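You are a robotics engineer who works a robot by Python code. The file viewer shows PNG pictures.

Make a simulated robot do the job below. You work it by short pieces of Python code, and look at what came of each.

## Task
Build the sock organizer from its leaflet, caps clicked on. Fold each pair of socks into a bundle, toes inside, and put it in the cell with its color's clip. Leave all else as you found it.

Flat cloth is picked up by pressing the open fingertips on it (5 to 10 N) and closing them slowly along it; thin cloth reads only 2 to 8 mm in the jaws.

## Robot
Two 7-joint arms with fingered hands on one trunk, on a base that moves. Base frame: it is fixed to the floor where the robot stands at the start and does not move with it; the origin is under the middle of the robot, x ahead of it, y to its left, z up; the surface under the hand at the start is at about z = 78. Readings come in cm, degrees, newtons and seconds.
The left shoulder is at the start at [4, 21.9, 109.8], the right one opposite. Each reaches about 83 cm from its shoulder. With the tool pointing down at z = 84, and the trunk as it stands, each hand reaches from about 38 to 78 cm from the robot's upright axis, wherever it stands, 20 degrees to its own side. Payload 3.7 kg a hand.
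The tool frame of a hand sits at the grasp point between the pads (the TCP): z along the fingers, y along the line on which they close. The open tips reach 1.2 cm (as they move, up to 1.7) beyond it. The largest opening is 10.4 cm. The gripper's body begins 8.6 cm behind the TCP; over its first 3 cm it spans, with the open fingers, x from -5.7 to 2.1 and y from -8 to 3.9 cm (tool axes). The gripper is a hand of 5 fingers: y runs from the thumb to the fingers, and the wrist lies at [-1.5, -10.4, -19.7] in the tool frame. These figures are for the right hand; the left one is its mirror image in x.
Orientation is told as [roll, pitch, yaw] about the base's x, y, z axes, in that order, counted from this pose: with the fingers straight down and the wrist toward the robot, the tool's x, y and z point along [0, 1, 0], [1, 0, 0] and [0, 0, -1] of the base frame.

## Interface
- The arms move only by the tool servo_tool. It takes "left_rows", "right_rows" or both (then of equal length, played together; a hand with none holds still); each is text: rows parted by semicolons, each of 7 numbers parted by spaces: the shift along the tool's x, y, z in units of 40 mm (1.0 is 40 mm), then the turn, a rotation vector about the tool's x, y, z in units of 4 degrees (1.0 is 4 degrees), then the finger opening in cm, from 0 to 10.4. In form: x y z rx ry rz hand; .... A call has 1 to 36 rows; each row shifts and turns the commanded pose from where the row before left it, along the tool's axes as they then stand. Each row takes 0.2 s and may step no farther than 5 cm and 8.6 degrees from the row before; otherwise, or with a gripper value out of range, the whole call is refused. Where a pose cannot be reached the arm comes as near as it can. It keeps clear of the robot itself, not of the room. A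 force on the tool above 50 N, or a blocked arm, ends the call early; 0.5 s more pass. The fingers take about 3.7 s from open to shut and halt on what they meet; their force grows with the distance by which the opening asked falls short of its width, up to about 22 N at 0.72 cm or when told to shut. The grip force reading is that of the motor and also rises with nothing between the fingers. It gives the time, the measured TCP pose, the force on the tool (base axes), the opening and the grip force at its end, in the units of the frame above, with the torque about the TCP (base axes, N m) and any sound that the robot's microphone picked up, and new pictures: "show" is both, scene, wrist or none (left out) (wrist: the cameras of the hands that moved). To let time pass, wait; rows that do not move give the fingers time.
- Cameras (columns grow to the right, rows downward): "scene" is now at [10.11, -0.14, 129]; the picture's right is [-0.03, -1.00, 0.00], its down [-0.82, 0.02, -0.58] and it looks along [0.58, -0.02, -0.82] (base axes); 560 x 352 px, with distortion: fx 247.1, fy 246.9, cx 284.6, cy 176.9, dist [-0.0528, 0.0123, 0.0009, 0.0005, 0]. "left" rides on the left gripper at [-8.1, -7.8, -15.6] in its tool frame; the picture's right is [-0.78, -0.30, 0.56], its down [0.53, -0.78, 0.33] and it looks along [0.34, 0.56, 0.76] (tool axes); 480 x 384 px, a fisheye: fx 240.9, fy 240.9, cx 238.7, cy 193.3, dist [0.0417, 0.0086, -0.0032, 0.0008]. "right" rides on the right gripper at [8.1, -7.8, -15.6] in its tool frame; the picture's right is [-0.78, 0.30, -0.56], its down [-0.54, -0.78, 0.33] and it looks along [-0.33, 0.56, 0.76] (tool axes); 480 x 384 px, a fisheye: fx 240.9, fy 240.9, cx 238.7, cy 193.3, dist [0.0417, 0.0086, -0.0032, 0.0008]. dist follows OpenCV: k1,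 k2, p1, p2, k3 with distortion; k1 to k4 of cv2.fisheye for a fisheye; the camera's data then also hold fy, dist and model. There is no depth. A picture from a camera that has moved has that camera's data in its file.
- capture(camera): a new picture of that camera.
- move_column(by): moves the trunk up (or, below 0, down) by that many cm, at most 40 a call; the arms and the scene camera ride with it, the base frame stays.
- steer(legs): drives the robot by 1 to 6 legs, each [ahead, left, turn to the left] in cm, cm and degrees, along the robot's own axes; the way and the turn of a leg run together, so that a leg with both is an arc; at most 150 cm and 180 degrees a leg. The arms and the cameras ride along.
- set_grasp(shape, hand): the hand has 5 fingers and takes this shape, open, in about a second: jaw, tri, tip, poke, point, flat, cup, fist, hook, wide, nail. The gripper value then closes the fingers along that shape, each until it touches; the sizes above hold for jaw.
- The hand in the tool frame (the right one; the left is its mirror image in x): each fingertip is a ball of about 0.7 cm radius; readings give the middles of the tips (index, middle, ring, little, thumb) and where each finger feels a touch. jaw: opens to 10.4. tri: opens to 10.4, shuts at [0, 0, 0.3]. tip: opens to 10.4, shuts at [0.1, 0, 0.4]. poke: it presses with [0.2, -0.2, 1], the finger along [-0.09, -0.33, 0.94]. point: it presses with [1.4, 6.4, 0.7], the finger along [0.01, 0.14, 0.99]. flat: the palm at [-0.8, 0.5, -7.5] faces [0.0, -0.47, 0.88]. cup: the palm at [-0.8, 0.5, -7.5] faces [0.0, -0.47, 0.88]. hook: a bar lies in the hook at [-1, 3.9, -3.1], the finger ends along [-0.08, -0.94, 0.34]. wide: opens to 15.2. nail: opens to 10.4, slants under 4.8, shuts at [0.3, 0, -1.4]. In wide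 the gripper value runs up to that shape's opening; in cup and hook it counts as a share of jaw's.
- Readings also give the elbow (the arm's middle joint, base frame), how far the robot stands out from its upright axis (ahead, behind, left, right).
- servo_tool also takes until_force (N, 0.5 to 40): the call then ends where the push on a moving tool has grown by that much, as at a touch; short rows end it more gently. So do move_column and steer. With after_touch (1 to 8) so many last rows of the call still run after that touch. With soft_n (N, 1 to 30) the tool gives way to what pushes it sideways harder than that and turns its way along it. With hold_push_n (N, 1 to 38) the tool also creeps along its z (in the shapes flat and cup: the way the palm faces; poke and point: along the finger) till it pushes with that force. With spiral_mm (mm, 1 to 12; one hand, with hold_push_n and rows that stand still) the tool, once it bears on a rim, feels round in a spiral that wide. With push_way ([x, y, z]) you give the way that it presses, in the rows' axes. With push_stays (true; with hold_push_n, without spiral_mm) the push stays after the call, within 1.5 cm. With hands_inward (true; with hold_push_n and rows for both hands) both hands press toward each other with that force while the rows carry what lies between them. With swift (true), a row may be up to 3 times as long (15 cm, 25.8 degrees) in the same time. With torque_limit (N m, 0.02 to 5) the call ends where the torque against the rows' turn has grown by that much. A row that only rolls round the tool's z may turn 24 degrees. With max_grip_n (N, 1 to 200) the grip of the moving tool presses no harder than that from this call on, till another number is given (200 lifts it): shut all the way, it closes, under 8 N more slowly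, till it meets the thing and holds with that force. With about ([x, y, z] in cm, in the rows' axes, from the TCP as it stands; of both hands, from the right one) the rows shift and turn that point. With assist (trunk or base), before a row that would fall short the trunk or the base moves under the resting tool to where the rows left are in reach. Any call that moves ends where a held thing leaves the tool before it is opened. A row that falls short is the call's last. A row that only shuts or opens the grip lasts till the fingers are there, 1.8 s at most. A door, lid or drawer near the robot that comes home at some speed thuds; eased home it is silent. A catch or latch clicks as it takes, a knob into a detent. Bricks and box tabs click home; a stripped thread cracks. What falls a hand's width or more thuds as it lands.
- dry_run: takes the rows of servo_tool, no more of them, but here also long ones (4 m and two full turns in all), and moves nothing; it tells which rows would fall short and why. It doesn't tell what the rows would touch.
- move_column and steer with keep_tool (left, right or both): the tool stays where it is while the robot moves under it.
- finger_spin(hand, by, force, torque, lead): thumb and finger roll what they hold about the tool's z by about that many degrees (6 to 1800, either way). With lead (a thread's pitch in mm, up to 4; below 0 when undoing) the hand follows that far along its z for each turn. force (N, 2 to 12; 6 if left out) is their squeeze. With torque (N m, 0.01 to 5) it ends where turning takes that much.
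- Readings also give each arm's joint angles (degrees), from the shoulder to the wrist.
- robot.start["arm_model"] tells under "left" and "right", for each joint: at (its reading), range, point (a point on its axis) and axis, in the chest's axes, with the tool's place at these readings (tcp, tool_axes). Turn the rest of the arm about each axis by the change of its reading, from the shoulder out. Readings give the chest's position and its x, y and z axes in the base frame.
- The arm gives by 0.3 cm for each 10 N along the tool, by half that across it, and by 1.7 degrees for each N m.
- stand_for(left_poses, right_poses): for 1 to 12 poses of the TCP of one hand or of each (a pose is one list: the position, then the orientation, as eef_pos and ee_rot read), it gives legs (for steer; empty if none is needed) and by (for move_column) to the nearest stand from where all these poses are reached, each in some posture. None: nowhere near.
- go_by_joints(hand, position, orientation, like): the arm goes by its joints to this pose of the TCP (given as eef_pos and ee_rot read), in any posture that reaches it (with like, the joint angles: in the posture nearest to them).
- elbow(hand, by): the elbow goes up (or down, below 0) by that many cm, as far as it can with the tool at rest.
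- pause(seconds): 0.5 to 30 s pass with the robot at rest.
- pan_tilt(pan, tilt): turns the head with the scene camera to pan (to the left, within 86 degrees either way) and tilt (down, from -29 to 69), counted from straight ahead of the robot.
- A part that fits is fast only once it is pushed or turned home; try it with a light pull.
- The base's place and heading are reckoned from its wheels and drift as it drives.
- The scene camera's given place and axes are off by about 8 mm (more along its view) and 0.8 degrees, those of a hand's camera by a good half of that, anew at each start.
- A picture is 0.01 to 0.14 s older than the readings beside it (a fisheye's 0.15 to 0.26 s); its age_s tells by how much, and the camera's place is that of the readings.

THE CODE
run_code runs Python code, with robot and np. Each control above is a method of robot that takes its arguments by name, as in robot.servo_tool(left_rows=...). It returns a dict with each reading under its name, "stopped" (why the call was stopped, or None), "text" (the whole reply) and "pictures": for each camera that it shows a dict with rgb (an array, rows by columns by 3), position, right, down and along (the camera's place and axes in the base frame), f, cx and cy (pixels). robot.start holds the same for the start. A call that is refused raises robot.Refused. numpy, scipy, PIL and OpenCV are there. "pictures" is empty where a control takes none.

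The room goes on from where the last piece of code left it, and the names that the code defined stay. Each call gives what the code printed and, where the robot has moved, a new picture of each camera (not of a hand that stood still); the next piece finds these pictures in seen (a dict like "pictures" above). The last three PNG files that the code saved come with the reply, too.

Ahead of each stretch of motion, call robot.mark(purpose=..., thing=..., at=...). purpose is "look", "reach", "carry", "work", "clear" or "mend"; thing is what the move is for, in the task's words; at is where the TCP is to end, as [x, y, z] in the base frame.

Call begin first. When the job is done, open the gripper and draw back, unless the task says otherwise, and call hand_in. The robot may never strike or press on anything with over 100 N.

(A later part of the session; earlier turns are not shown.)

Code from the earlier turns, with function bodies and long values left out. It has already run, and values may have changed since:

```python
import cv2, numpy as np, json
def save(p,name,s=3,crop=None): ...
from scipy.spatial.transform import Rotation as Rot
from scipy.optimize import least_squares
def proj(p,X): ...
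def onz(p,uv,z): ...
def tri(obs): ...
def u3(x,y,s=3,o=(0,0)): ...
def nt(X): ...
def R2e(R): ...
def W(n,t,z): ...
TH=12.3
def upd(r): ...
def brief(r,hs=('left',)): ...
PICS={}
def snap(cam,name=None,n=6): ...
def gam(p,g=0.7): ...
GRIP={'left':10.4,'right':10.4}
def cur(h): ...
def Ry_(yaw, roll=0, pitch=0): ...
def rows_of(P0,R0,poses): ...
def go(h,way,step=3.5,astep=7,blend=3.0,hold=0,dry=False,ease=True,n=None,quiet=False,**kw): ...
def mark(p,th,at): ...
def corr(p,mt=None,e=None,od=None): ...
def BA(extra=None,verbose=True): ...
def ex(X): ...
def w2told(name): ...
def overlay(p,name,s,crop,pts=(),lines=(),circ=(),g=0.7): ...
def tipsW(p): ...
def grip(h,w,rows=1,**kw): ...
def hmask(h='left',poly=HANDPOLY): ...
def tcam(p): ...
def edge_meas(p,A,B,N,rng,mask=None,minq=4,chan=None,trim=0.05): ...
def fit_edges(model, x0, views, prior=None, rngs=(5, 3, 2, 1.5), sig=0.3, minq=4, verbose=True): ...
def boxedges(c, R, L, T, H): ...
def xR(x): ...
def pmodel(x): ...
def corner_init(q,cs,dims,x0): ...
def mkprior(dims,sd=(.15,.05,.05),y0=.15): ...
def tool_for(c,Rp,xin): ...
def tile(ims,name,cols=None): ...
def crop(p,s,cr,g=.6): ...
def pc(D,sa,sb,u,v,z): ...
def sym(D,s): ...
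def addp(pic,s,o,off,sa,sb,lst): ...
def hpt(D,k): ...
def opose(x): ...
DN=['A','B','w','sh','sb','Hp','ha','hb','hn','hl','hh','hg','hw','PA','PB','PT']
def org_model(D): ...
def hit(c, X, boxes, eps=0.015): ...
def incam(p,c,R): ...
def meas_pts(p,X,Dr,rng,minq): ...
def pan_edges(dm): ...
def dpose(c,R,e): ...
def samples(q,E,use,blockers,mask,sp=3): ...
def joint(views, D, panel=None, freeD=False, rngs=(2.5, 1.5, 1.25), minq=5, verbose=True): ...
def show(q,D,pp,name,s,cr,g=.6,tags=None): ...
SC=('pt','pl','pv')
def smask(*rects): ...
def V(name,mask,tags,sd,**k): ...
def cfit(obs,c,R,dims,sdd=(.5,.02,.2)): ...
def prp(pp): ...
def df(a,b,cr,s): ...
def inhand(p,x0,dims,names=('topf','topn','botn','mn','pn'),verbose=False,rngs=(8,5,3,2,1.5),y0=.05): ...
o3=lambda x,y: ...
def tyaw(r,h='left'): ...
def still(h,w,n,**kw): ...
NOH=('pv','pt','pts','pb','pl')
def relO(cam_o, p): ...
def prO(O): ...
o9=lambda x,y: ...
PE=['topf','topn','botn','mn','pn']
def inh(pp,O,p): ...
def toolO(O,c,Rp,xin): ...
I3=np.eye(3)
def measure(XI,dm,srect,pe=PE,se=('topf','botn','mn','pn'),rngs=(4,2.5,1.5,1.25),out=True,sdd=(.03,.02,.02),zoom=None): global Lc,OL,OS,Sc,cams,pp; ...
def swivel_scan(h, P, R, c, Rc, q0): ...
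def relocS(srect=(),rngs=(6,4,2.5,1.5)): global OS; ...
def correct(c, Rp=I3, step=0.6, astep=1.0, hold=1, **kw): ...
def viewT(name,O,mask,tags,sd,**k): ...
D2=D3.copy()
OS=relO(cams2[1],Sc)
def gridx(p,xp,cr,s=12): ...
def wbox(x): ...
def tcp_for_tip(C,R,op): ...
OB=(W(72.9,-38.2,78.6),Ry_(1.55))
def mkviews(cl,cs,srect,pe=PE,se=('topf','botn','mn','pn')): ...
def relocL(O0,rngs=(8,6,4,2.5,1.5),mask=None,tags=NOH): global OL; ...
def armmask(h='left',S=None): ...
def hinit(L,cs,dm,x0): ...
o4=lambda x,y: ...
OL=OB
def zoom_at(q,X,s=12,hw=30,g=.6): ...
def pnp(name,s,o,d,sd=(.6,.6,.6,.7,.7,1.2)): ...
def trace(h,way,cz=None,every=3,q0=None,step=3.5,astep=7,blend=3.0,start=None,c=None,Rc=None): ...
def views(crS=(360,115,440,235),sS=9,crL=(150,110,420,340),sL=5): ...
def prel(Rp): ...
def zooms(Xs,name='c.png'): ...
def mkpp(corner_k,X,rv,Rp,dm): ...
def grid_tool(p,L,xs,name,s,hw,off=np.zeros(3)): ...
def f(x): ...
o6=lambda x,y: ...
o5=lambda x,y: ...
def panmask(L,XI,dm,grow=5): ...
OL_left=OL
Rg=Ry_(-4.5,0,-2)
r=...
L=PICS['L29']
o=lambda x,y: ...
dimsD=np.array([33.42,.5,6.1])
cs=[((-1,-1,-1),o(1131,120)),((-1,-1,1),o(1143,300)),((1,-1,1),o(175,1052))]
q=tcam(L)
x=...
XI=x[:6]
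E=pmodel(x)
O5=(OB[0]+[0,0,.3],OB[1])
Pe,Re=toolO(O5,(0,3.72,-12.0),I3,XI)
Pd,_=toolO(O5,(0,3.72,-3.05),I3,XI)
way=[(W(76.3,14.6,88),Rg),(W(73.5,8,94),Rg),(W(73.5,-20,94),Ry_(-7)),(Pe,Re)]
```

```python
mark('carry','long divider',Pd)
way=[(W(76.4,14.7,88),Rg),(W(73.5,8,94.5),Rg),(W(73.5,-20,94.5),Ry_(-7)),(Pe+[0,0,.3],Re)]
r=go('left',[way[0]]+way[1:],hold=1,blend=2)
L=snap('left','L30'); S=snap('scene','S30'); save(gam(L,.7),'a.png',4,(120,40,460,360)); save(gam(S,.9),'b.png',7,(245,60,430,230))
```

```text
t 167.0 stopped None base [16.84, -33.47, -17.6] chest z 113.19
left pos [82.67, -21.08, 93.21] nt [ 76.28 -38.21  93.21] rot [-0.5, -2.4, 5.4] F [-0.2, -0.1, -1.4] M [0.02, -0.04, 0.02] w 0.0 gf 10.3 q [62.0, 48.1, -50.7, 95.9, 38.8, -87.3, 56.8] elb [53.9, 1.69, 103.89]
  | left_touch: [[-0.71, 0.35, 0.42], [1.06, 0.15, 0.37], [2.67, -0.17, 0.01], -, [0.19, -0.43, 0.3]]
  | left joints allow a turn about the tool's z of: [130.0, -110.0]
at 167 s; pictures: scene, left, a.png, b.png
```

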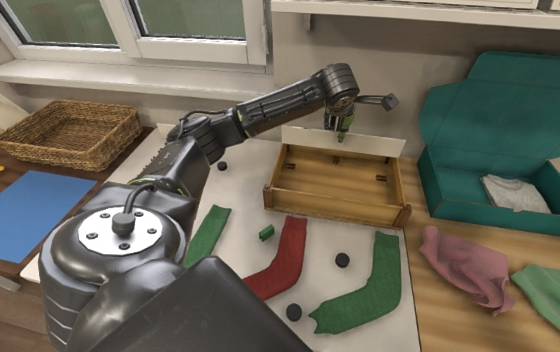

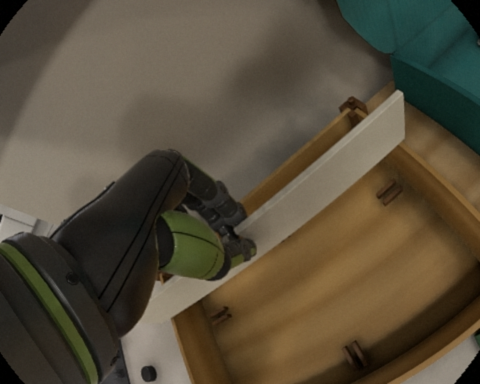

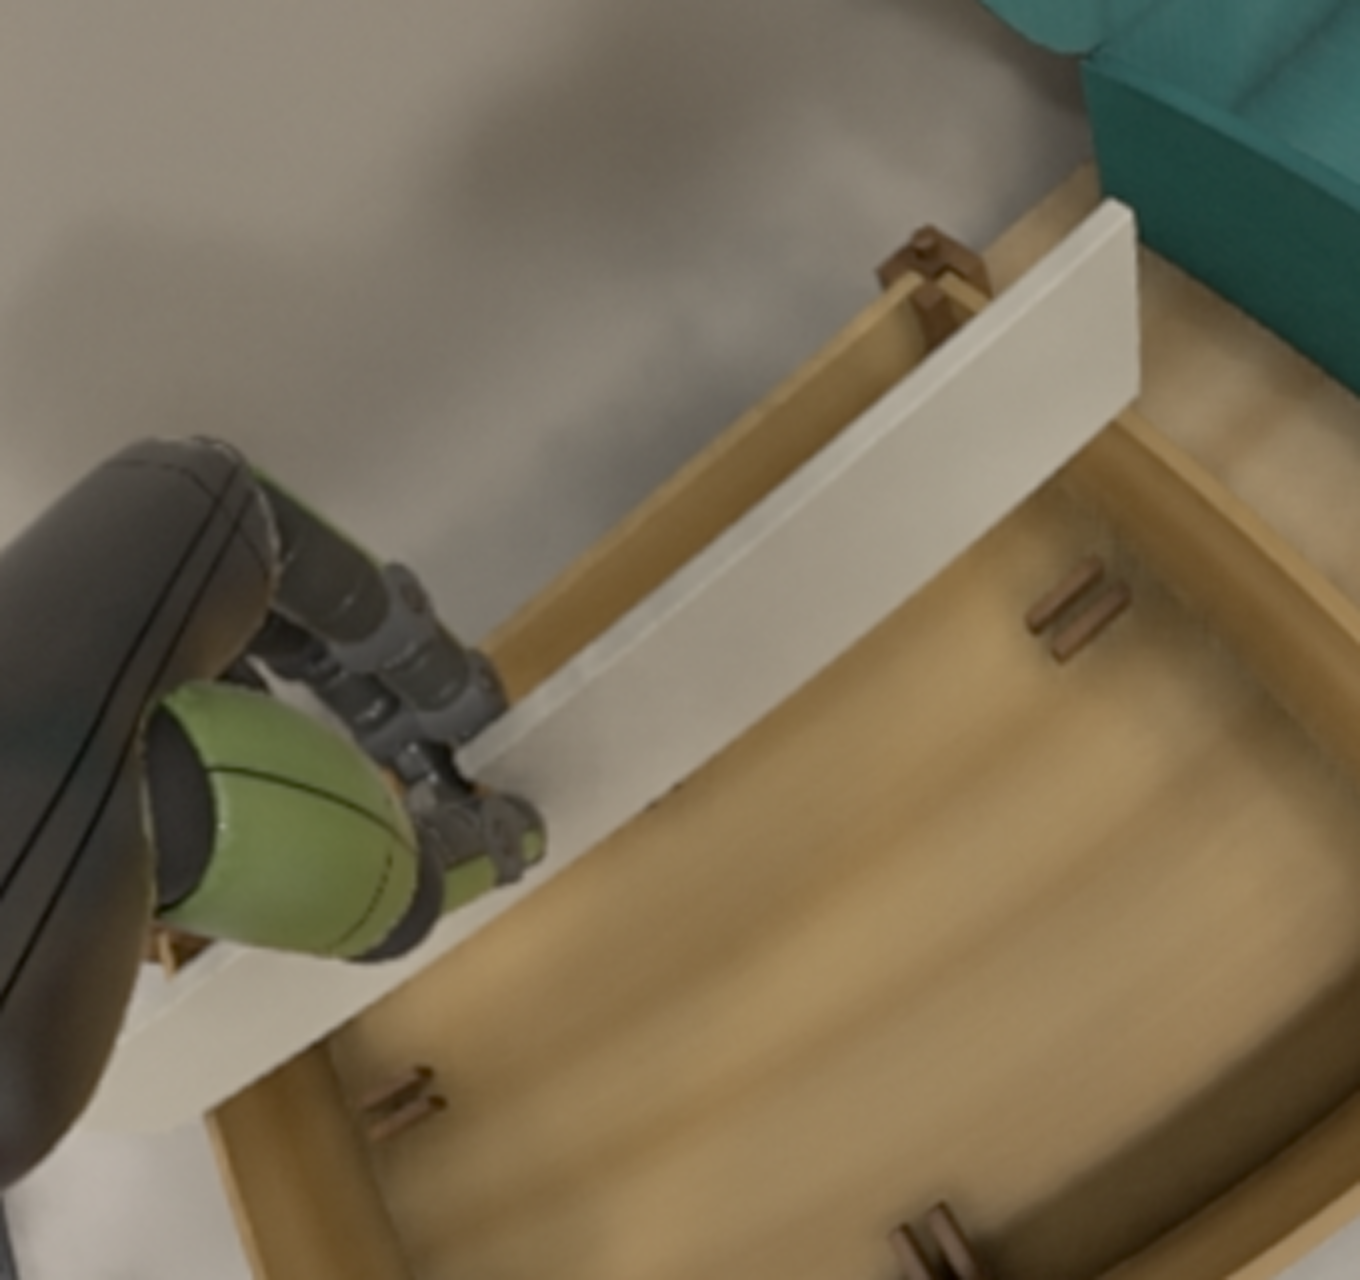

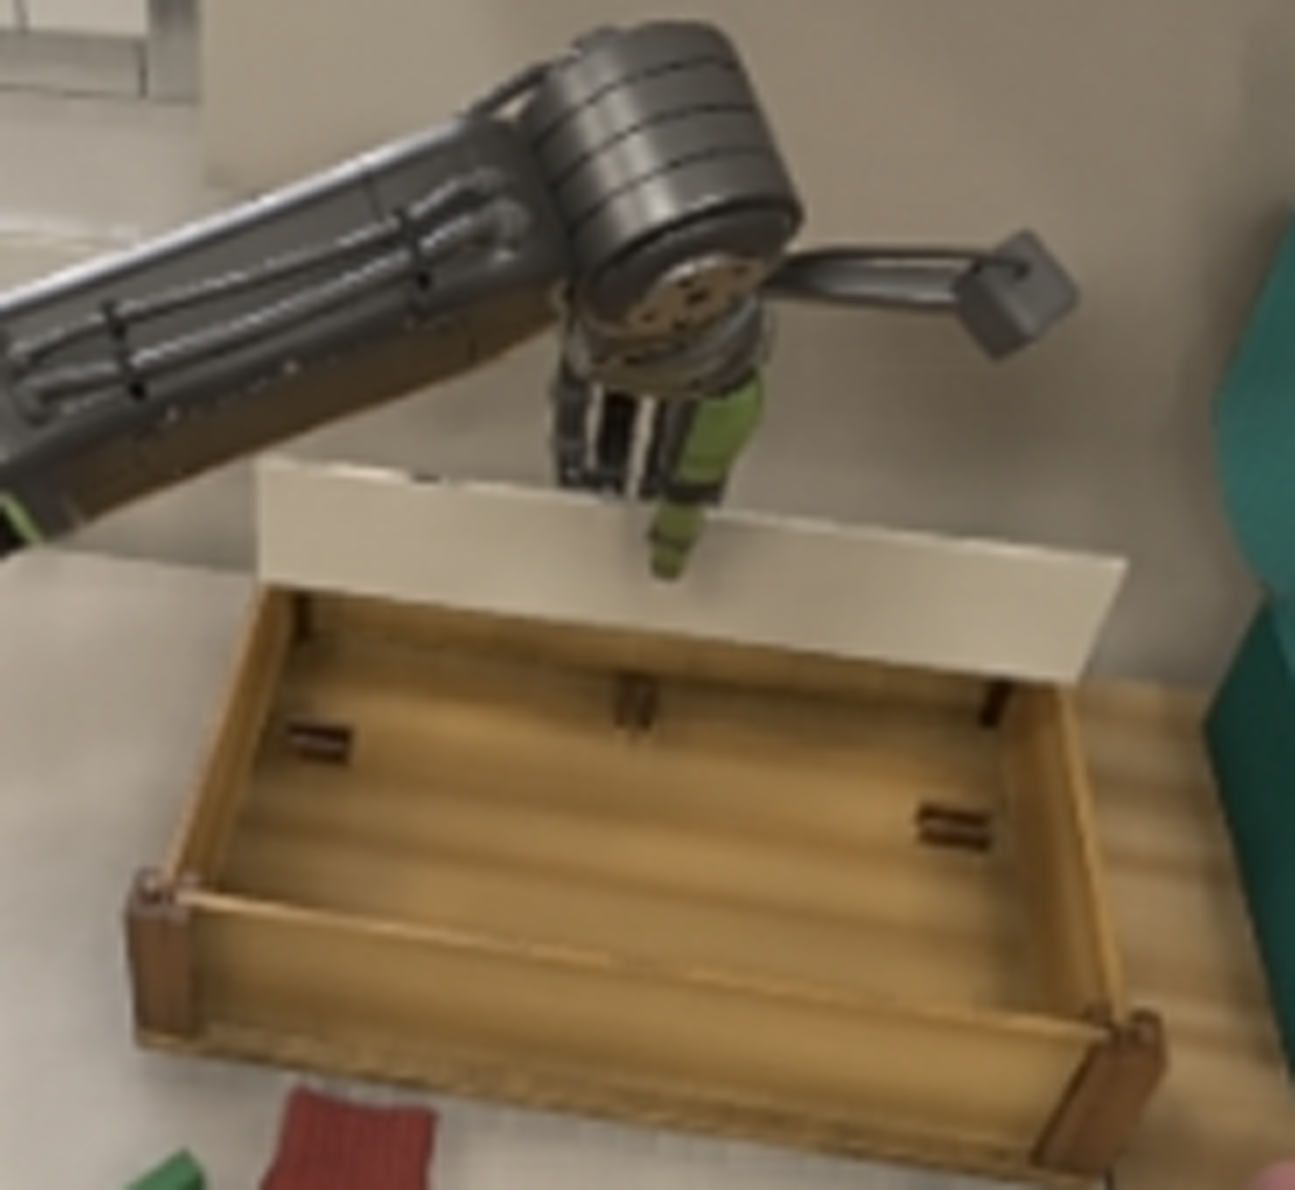

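```python
_org0=org_model if '_org0' not in globals() else _org0
def org_model(D):
    E,B,tag=_org0(D); d=dict(zip(DN,D)); keep=[i for i,t_ in enumerate(tag) if t_!='h']; E=list(E[keep]); tag=[tag[i] for i in keep]
    for (cx,cy,ax) in[(d['ha'],d['hn'],0),(-d['ha'],d['hn'],0),(0,d['hb'],1),(0,-d['hb'],1)]:
        P=lambda l,s,z:np.array((cx+l,cy+s,-z) if ax==0 else (cx+s,cy+l,-z))
        hl,hh=d['hl'],d['hh']
        for sg in(1,-1):
            s0,s1=sg*d['hg'],sg*(d['hg']+d['hw'])
            for s in(s0,s1):
                E.append([P(-hl,s,hh),P(hl,s,hh)]); tag.append('h'); E.append([P(-hl,s,0),P(hl,s,0)]); tag.append('h')
                for l in(-hl,hl): E.append([P(l,s,0),P(l,s,hh)]); tag.append('h')
            for l in(-hl,hl):
                for z in (0,hh): E.append([P(l,s0,z),P(l,s1,z)]); tag.append('h')
    A_,B_=d['A'],d['B']
    for s in(1,-1):
        for o_ in(-.26,.26):
            E.append([np.array((-A_+1.3,s*B_+o_,-7.08)),np.array((A_-1.3,s*B_+o_,-7.08))]); tag.append('wt')
            E.append([np.array((s*A_+o_,-B_+1.3,-7.08)),np.array((s*A_+o_,B_-1.3,-7.08))]); tag.append('wt')
    return np.array(E,float),B,tag
print(DN,NOH)
D2[DN.index('hh')]=1.2
L=PICS['L30']; o=lambda x,y:u3(x,y,4,(120,40))
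cs=[((-1,-1,-1),o(1135,212)),((-1,1,-1),o(1113,198)),((-1,-1,1),o(1141,393)),((1,-1,1),o(178,1127))]
XI=hinit(L,cs,dimsD,XI); q=tcam(L)
x=fit_edges(pmodel,np.r_[XI,dimsD],[(q,PE,hmask())],lambda x:np.r_[(x[6:]-dimsD)/[.1,.02,.1],(x[:6]-XI)/[.3,.2,.3,3,2,2]],rngs=(4,3,2),minq=2); print(x); XI=x[:6]
S,cS=relocS(srect=[(280,120,408,160)])
L_,cL=relocL(O5,mask=hmask()|panmask(L,XI,dimsD),tags=NOH+('wt',))
show(cL,D2,None,'a.png',4,(150,80,480,384)); show(cS,D2,None,'b.png',7,(245,100,425,235),g=.9);
```

```text
['A', 'B', 'w', 'sh', 'sb', 'Hp', 'ha', 'hb', 'hn', 'hl', 'hh', 'hg', 'hw', 'PA', 'PB', 'PT'] ('pv', 'pt', 'pts', 'pb', 'pl')
init [ 0.53  0.01  1.85  0.54 -0.06 -7.54] [-0.1  0.   0.1  0.1  0.1 -0.2 -0.1  0.  -0. ]
topf:16/-0.02/0.15 topn:17/0.03/0.50 botn:28/0.01/0.27 mn:14/0.05/0.15 pn:7/0.05/0.38
sd [0.08 0.05 0.08 0.41 0.3  0.16 0.1  0.01 0.07]
[ 0.37  0.14  1.89  1.36  1.26 -8.18 33.43  0.63  5.96]
v0o n61 rms0.21
view shifts [[0.04, -0.06, -0.08, 0.01, 0.02, 0.09]]
org [ 72.82 -38.07  78.55] [-0.09  0.31  1.49]
v0o n103 rms0.41
view shifts [[0.36, 0.09, 0.16, 0.09, 2.07, 0.11]]
org [ 72.98 -37.84  78.74] [2.07 0.09 1.44]
at 167 s; pictures: a.png, b.png
```

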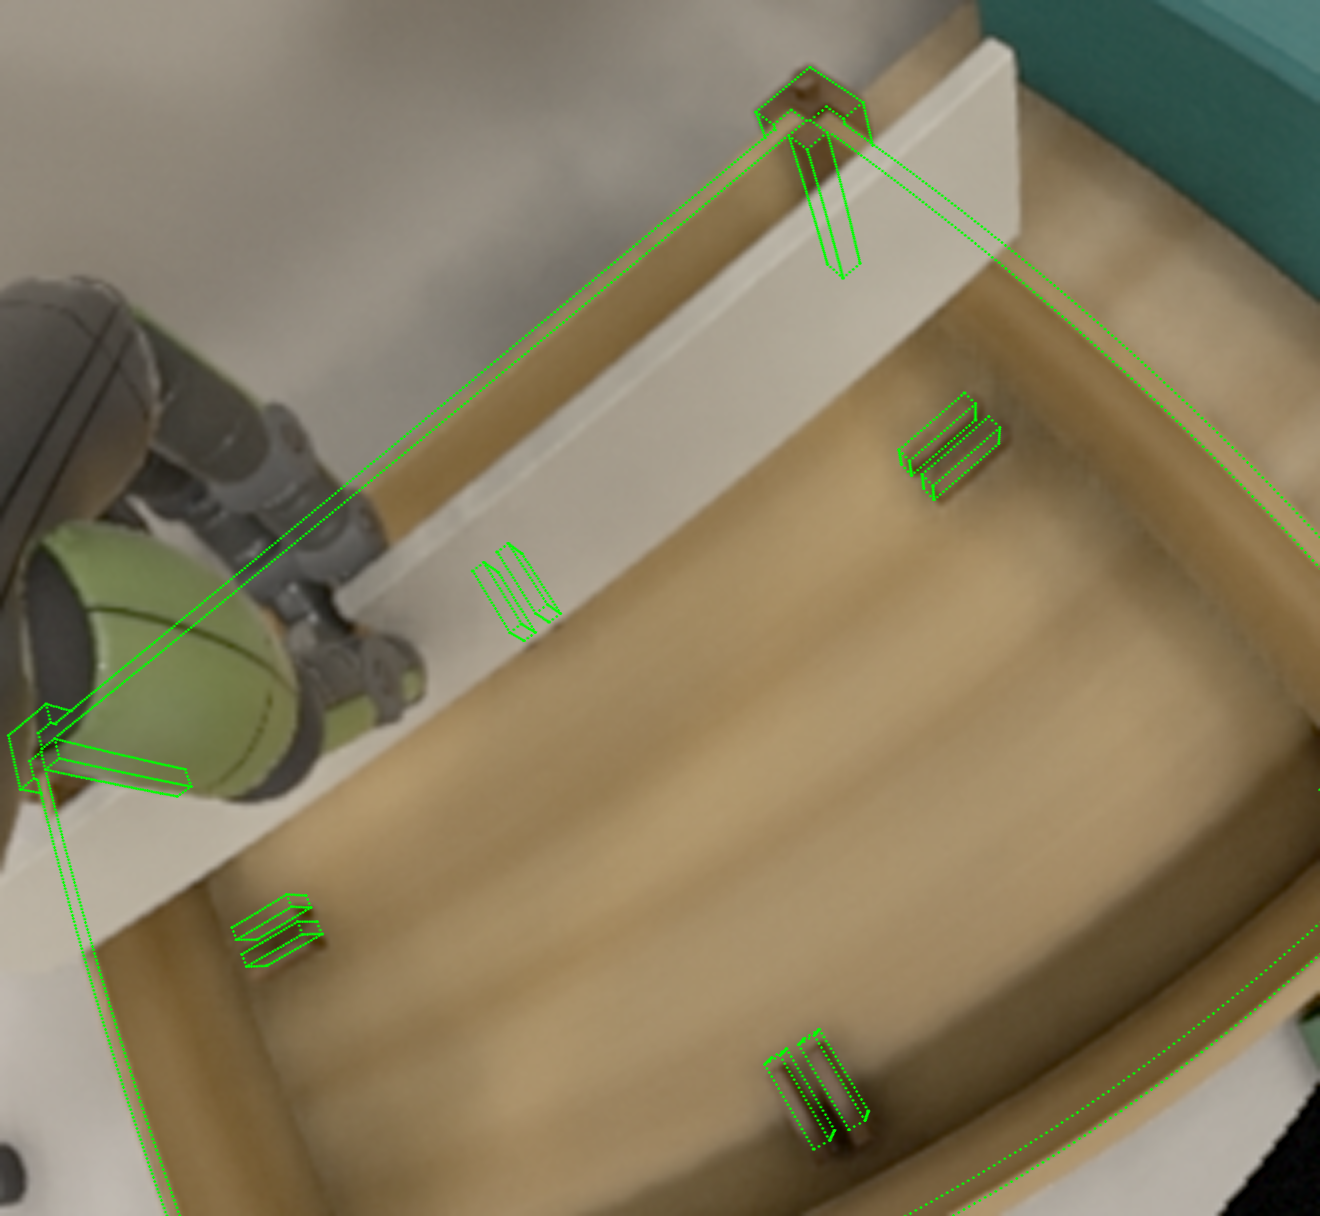

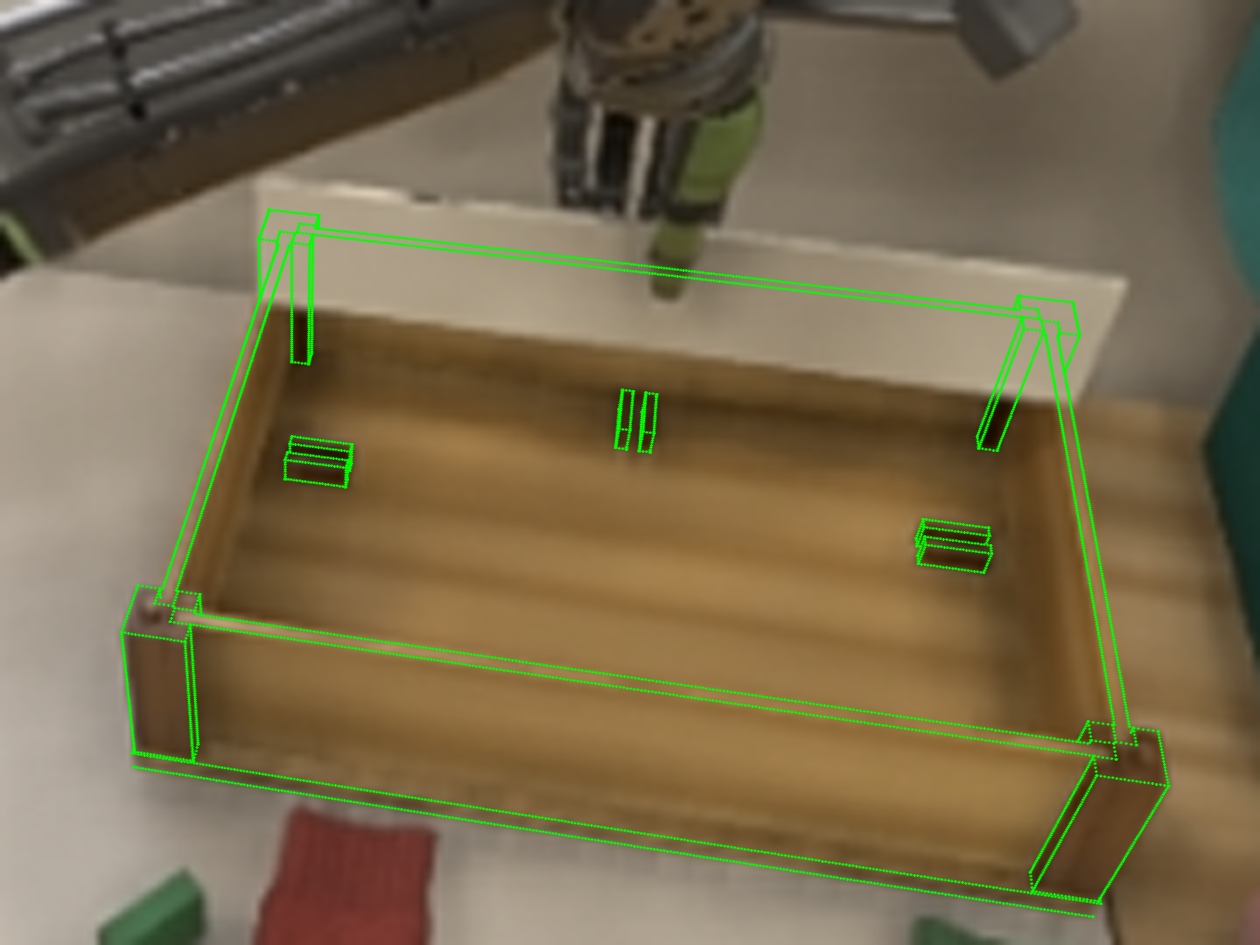

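```python
def initO(L,O0,pts,sd=(1,1,1,1.,1.,1.5)):
    q0=incam(corr(L),*O0)
    def mk(e): return incam(q0,e[:3],Rot.from_rotvec(np.radians(e[3:])).as_matrix())
    s=least_squares(lambda e:np.r_[np.concatenate([proj(mk(e),np.array(X,float))-uv for X,uv in pts]),e/np.array(sd)],np.zeros(6))
    print('initO',s.x,np.round(s.fun[:-6],1)); return relO(mk(s.x),L)
o_=lambda x,y:u3(x,y,4,(150,80))
O6=initO(L,O5,[((-18.39,13.56,-7.17),o_(810,67)),((-14.15,3.72,-1.1),o(1077,606)),((14.15,3.72,-1.1),o(397,1104)),((0,-9.32,-1.1),o_(822,1097))]); prO(O6)
L_,cL=relocL(O6,mask=hmask()|panmask(L,XI,dimsD),tags=NOH+('wt',),rngs=(5,3,2,1.5))
ims=[show(cL,D2,None,None,4,(150,80,480,384))]; tile(ims,'a.png')
pp=None
tile([zoom_at(cL,X,12,22) for X in [(-14.15,3.72,-.6),(14.15,3.72,-.6),(0,-9.32,-.6)]]+[crop(cL,12,(lambda u:(int(u[0])-22,int(u[1])-22,int(u[0])+22,int(u[1])+22))(proj(cL,np.array(X))),.6) for X in [(-14.15,3.72,-.6),(14.15,3.72,-.6),(0,-9.32,-.6)]],'b.png',3)
```

```text
initO [ 0.35 -0.27  0.31 -0.38  0.73 -0.11] [-0.   0.1 -0.5 -0.4  0.4 -0.7  0.2  0.9]
org [ 72.62 -37.85  78.59] [ 0.73 -0.38  1.66]
v0o n116 rms0.29
view shifts [[0.1, -0.04, -0.32, 0.19, -0.03, 0.23]]
org [ 72.58 -37.76  78.91] [ 0.7  -0.18  1.43]
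at 167 s; pictures: a.png, b.png
```

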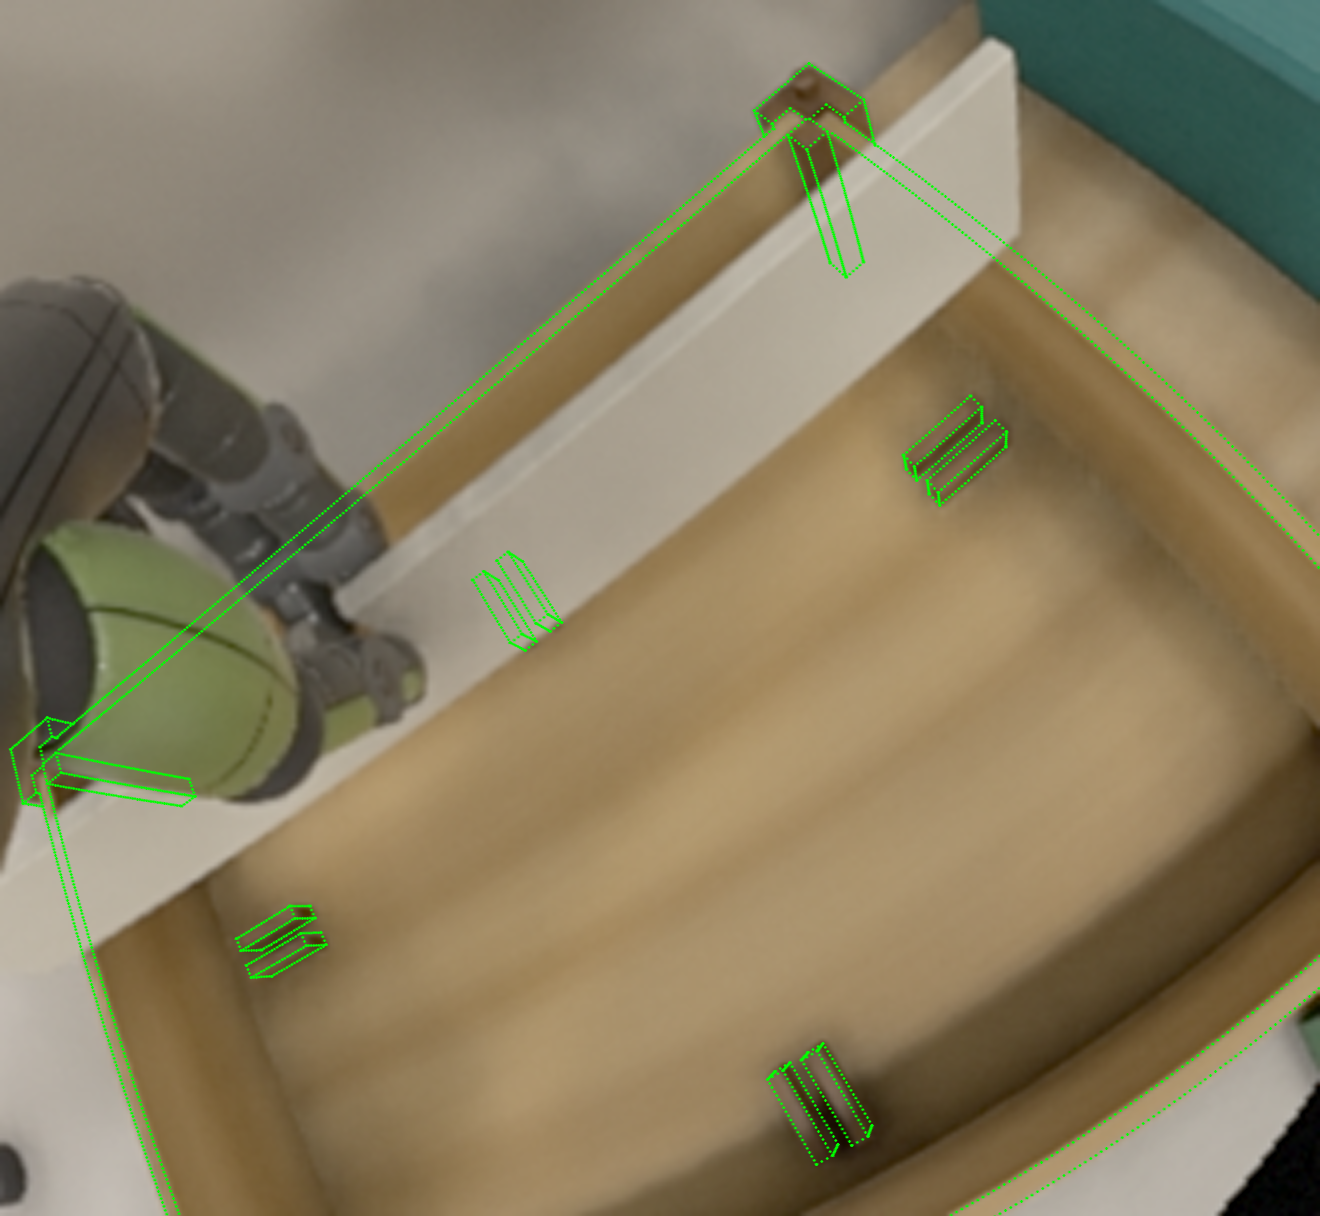

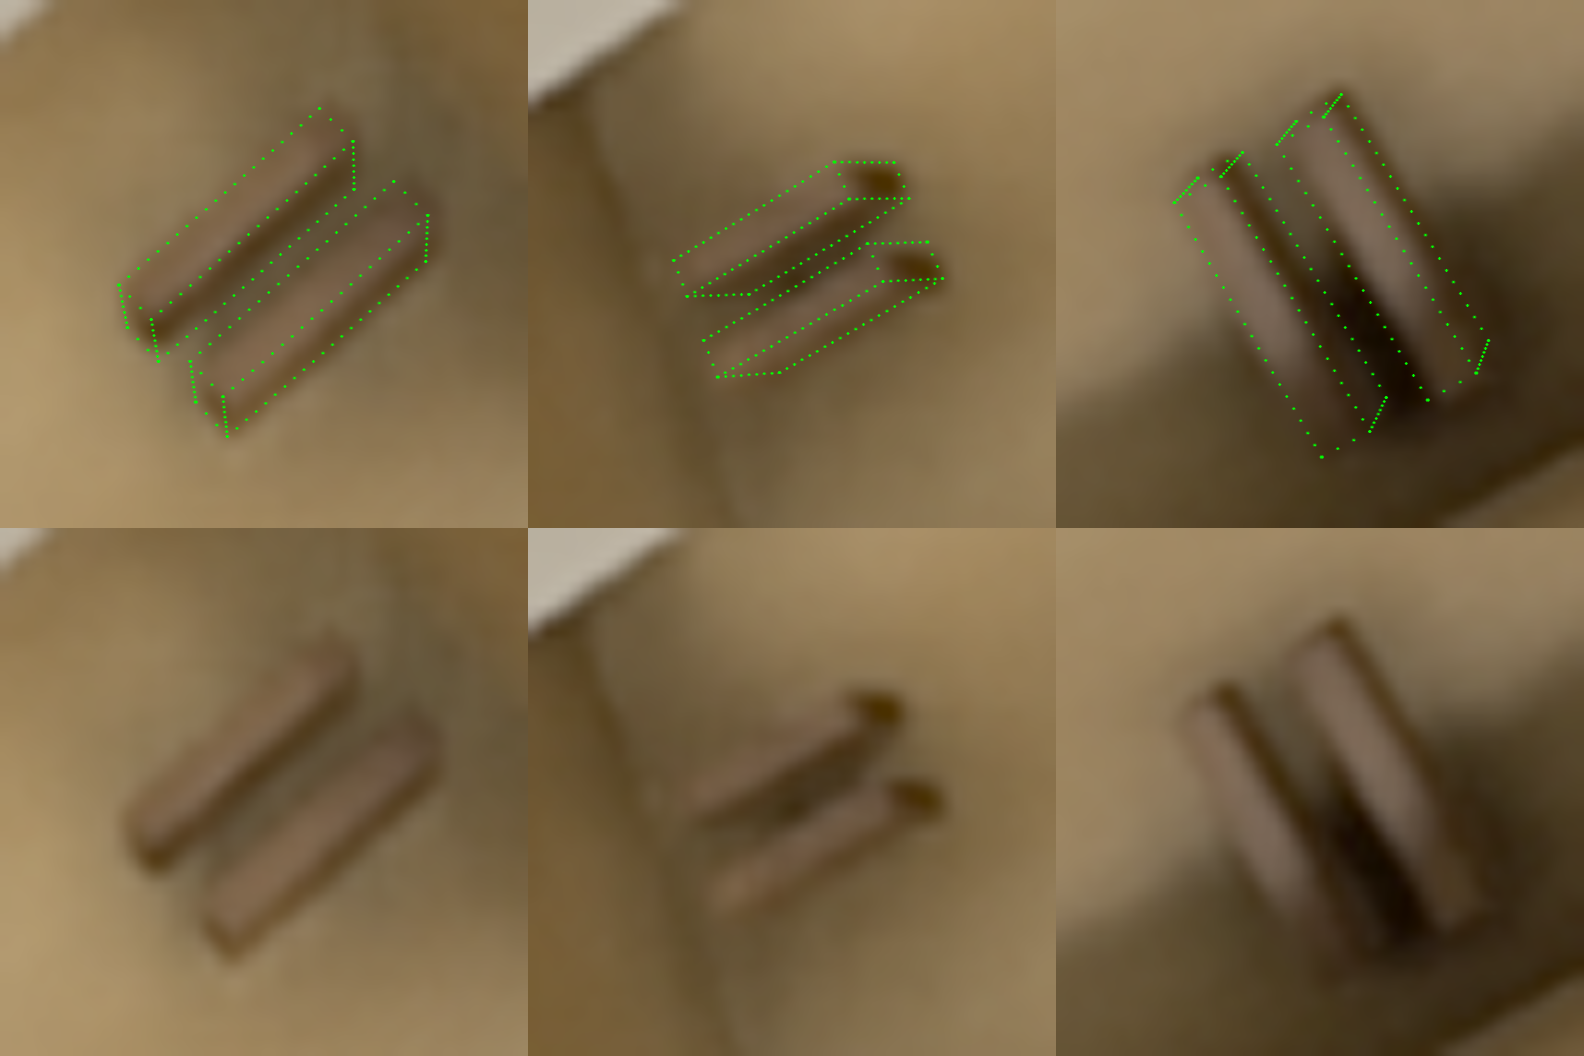

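```python
D2[DN.index('hg')]=.35; D2[DN.index('hl')]=1.47
L27=PICS['L27']; S27=PICS['S27']
vs=[dict(p=cL,mask=hmask()|panmask(L,XI,dimsD),tags=NOH+('wt','h'),sd=np.array([.3]*3+[.5]*3)),
    dict(p=incam(corr(L27),*OL_left),mask=cv2.dilate(hmask().astype(np.uint8),np.ones((21,21),np.uint8))>0,tags=NOH+('wt','h'),sd=np.array([.4]*3+[.7]*3)),
    dict(p=incam(corr(S27),*OS),mask=smask((250,90,305,150)),tags=SC+('h',),sd=np.array([.2]*3+[.3]*3))]
cms,_,Dn=joint(vs,D2,None,freeD=True,rngs=(2.5,1.5,1.25,1.25))
print(dict(zip(DN,Dn.round(2))))
```

```text
v0o n230 rms0.28 | v1o n350 rms0.27 | v2o n130 rms0.26
view shifts [[-0.02, -0.02, -0.05, -0.31, 0.01, -0.09], [0.13, -0.05, -0.38, -0.09, -0.17, -0.03], [0.03, -0.12, -0.09, -0.27, 0.16, -0.13]]
{'A': np.float64(17.16), 'B': np.float64(12.32), 'w': np.float64(1.19), 'sh': np.float64(0.36), 'sb': np.float64(0.55), 'Hp': np.float64(7.2), 'ha': np.float64(14.2), 'hb': np.float64(9.3), 'hn': np.float64(3.66), 'hl': np.float64(1.5), 'hh': np.float64(1.21), 'hg': np.float64(0.39), 'hw': np.float64(0.46), 'PA': np.float64(18.65), 'PB': np.float64(14.17), 'PT': np.float64(0.07)}
at 167 s; pictures: none, as the robot has not moved
```

```python
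for k,v in dict(ha=14.22,hb=9.32,hn=3.68,hl=1.5,hh=1.2,hg=.37,hw=.47).items(): D2[DN.index(k)]=v
NOH=('pv','pt','pts','pb','pl','wt','h'); SC=('pt','pl','pv','h')
dimsD=np.array([33.42,.56,6.0]); hr=[(322,90,358,146)]
XI=measure(XI,dimsD,hr,se=('topf','botn','mn','pn'),out=False,sdd=(.15,.03,.1)); prel(I3)
views(crS=(265,105,425,200),sS=8,crL=(130,80,440,340),sL=4)
```

```text
v0o n232 rms0.28 | v0p n78 rms0.17 | v1o n100 rms0.28 | v1p n56 rms0.30
view shifts [[-0.01, -0.01, 0.01, -0.13, 0.06, -0.1], [0.01, 0.04, 0.07, 0.03, 0.12, -0.07]]
panel sd [0.04 0.03 0.04 0.26 0.15 0.08 0.06 0.01 0.04] dims [33.71  0.63  5.97]
panel c [ -0.05   4.15 -12.22] rot [-0.44  0.05  0.06] dims [33.71  0.63  5.97]
org [ 72.57 -37.77  78.91] [ 0.76 -0.31  1.53]
org [ 72.86 -38.06  78.48] [0.03 0.34 1.55]
in hand [ 0.39  0.25  2.07  1.67  1.54 -8.35]
bottom end 1 [16.8   4.19 -9.25]
bottom end -1 [-16.9    4.16  -9.22]
rel rot (org axes) [-0.44  0.05  0.06]
at 167 s; pictures: b.png, a.png
```

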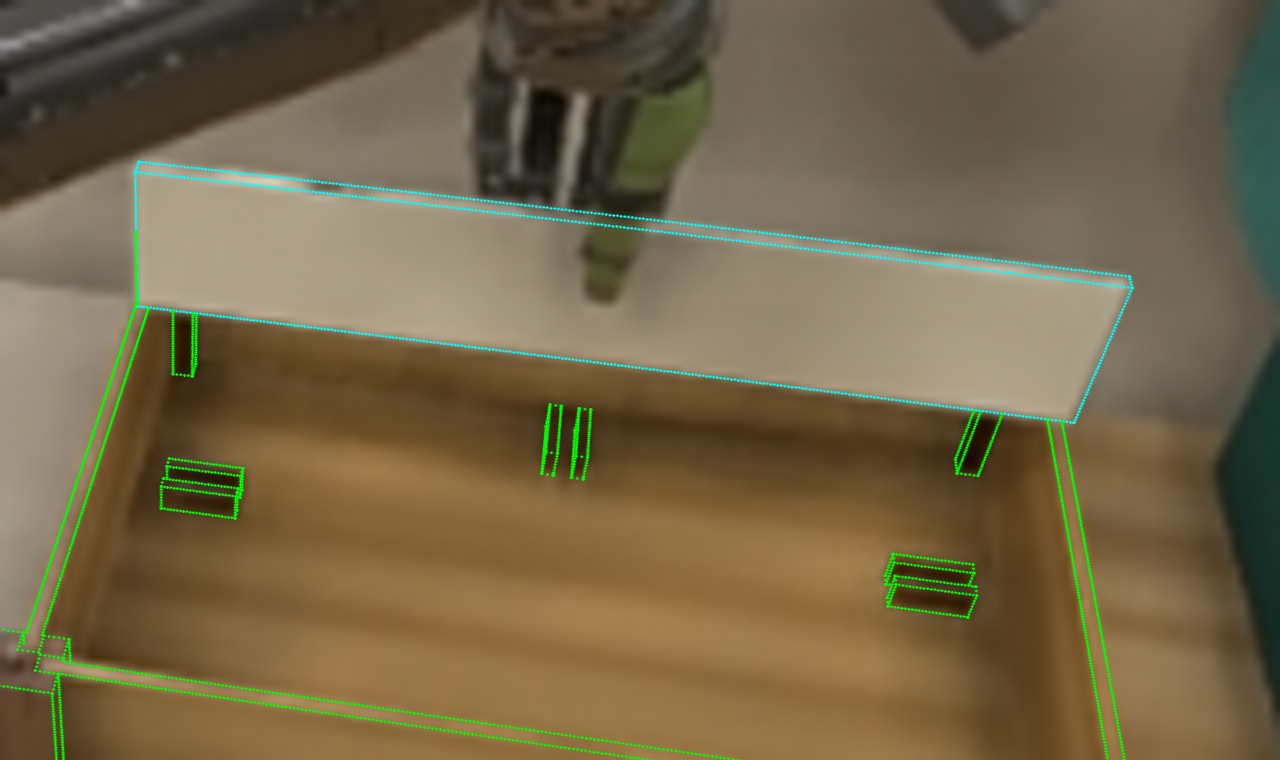

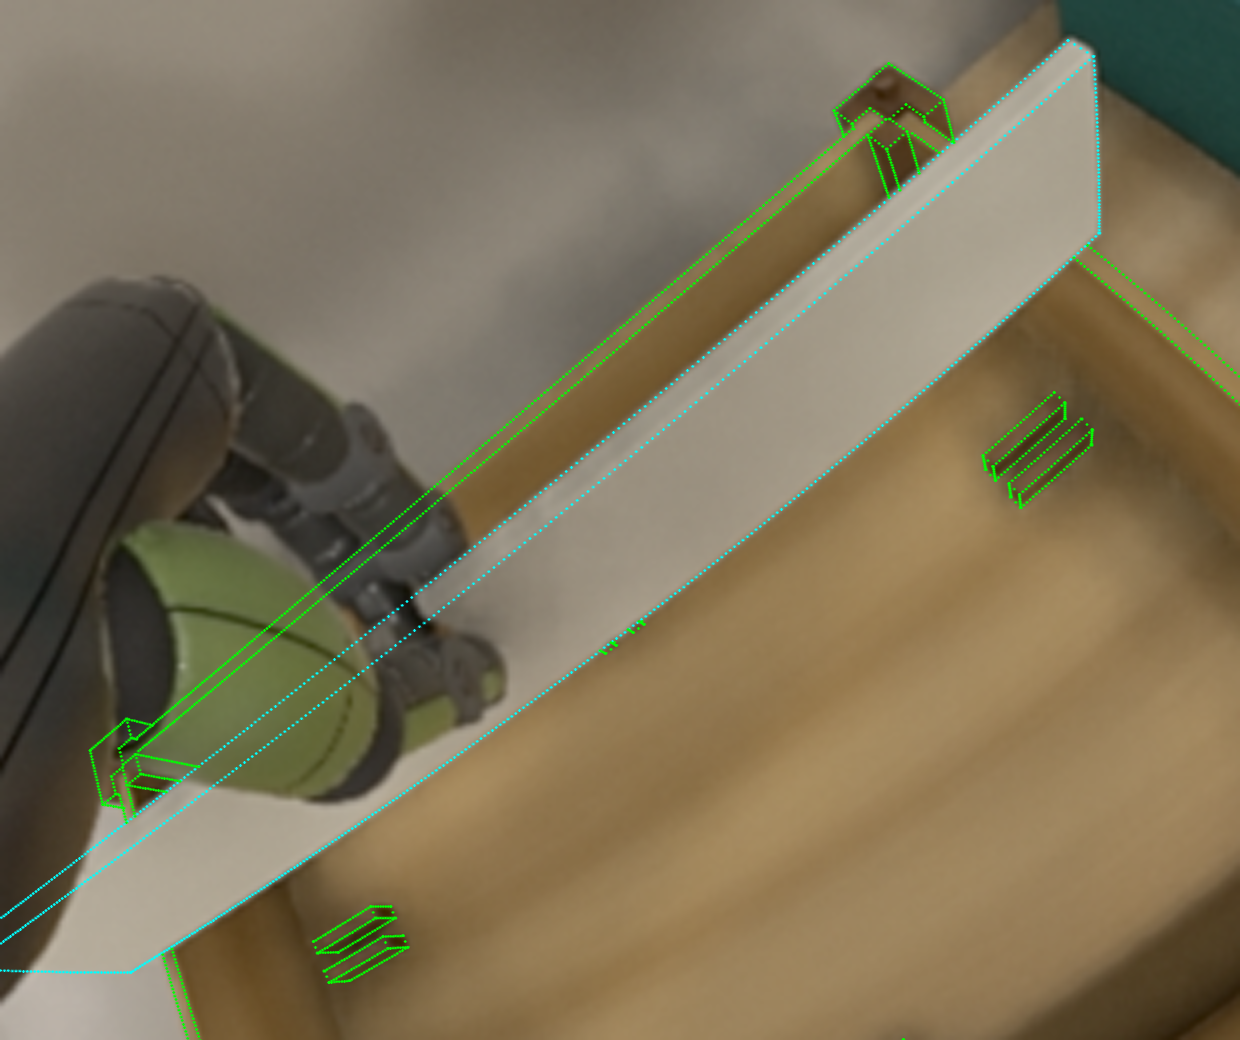

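```python
dimsD=np.array([33.66,.6,5.97])
r=correct((0,3.68,-10.5),I3)
hr=[(322,90,358,152)]
XI=measure(XI,dimsD,hr,se=('topf','botn','mn','pn'),out=False,sdd=(.08,.03,.05)); prel(I3)
zooms([(17,3.68,-7.1),(-17,3.68,-7.1)])
```

```text
t 168.3 stopped None base [16.84, -33.47, -17.6] chest z 113.19
left pos [82.23, -21.13, 91.54] nt [ 75.84 -38.16  91.54] rot [-0.4, -2.3, 5.9] F [-0.1, -0.1, -1.1] M [0.05, -0.01, 0.04] w 0.0 gf 9.6 q [59.8, 48.3, -51.1, 96.8, 37.4, -86.3, 58.5] elb [53.39, 1.9, 103.2]
  | left_touch: [[-0.66, 0.24, 0.41], [0.98, 0.03, 0.46], [2.81, -0.18, -0.01], -, [0.18, -0.42, 0.3]]
  | left joints allow a turn about the tool's z of: [130.0, -120.0]
v0o n236 rms0.31 | v0p n79 rms0.14 | v1o n88 rms0.26 | v1p n53 rms0.20
view shifts [[-0.2, -0.04, 0.03, 0.0, -0.03, 0.02], [0.0, 0.01, 0.04, 0.08, 0.04, -0.06]]
panel sd [0.04 0.03 0.04 0.23 0.14 0.08 0.05 0.01 0.03] dims [33.75  0.64  5.96]
panel c [  0.14   3.78 -10.48] rot [-0.15  0.33 -0.55] dims [33.75  0.64  5.96]
org [ 72.53 -37.97  78.87] [ 0.73 -0.3   1.51]
org [ 72.87 -38.05  78.45] [0.07 0.42 1.62]
in hand [ 0.36  0.29  2.17  1.89  1.66 -8.44]
bottom end 1 [17.03  3.63 -7.6 ]
bottom end -1 [-16.71   3.95  -7.41]
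rel rot (org axes) [-0.15  0.33 -0.55]
at 168 s; pictures: scene, left, c.png
```

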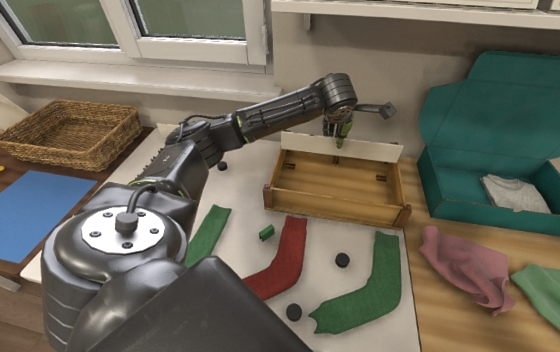

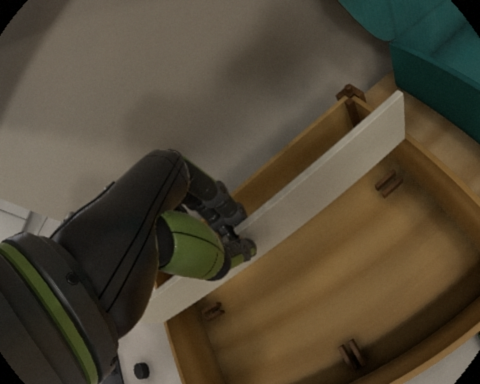

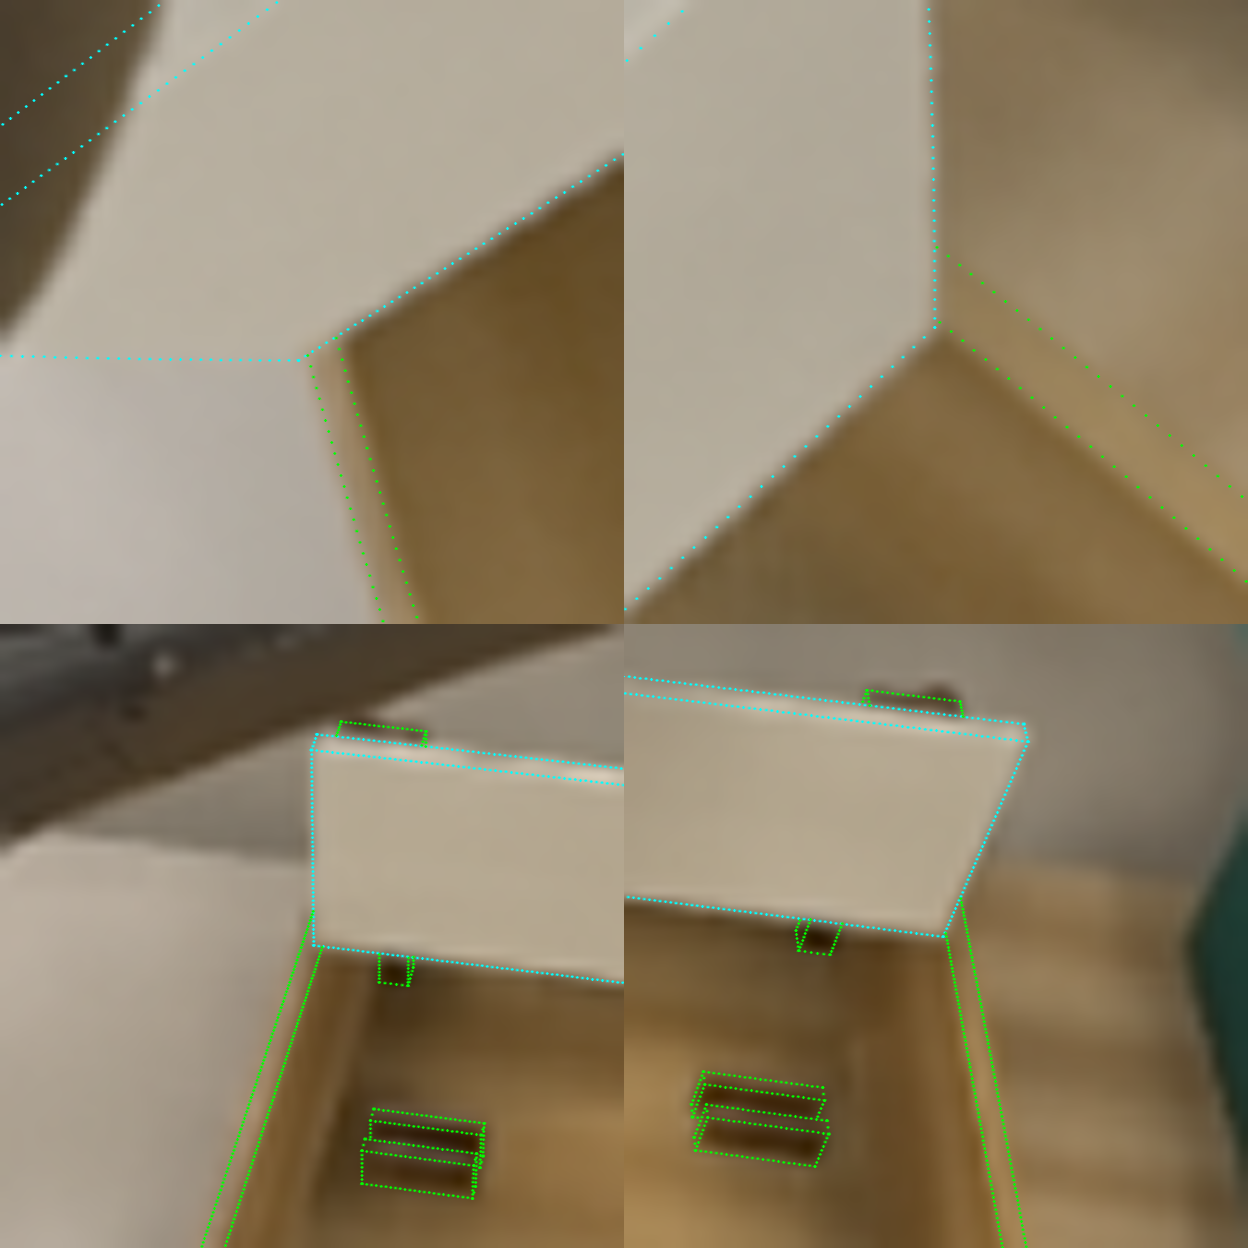

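```python
def correct_then(c,Rp,downs,**kw):
    P,R=cur('left'); dR=OL[1]@Rp@pp[1].T@OL[1].T; c0=OL[0]+OL[1]@pp[0]; c1=OL[0]+OL[1]@np.array(c,float)
    P1=c1+dR@(P-c0); R1=dR@R; ez=OL[1][:,2]
    ps=[(P1,R1,GRIP['left'])]+[(P1+ez*d_,R1,GRIP['left']) for d_ in downs]
    r=upd(robot.servo_tool(left_rows=rows_of(P,R,ps),**kw)); brief(r); return r
r=correct_then((-.01,3.68,-10.45),I3,[.05,.4,.9,1.3])
XI=measure(XI,dimsD,hr,se=('topf','botn','mn','pn'),out=False,sdd=(.08,.03,.05)); prel(I3)
zooms([(17,3.68,-7.1),(-17,3.68,-7.1)])
```

```text
t 169.7 stopped None base [16.84, -33.47, -17.6] chest z 113.19
left pos [82.18, -21.33, 90.16] nt [ 75.75 -38.35  90.16] rot [-1.1, -1.9, 5.4] F [0.0, -0.4, -1.1] M [0.07, 0.0, 0.06] w 0.0 gf 10.1 q [58.1, 48.3, -51.1, 96.5, 37.2, -84.3, 58.7] elb [53.2, 1.99, 102.61]
  | left_touch: [[-0.62, 0.24, 0.43], [0.89, 0.1, 0.38], [2.73, -0.22, 0.0], -, [0.23, -0.37, 0.33]]
  | left joints allow a turn about the tool's z of: [130.0, -120.0]
v0o n250 rms0.34 | v0p n79 rms0.17 | v1o n85 rms0.23 | v1p n55 rms0.23
view shifts [[-0.07, 0.11, 0.11, 0.08, 0.01, 0.04], [-0.02, 0.01, 0.03, 0.07, -0.06, 0.03]]
panel sd [0.04 0.03 0.04 0.23 0.14 0.08 0.05 0.01 0.03] dims [33.7   0.65  5.96]
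panel c [-0.08  3.54 -9.22] rot [ 0.23 -0.03 -0.15] dims [33.7   0.65  5.96]
org [ 72.64 -38.04  78.76] [ 0.74 -0.23  1.47]
org [ 72.87 -38.07  78.41] [0.01 0.49 1.59]
in hand [ 0.28  0.3   2.17  1.87  1.95 -8.53]
bottom end 1 [16.77  3.49 -6.24]
bottom end -1 [-16.94   3.57  -6.25]
rel rot (org axes) [ 0.23 -0.03 -0.15]
at 170 s; pictures: scene, left, c.png
```

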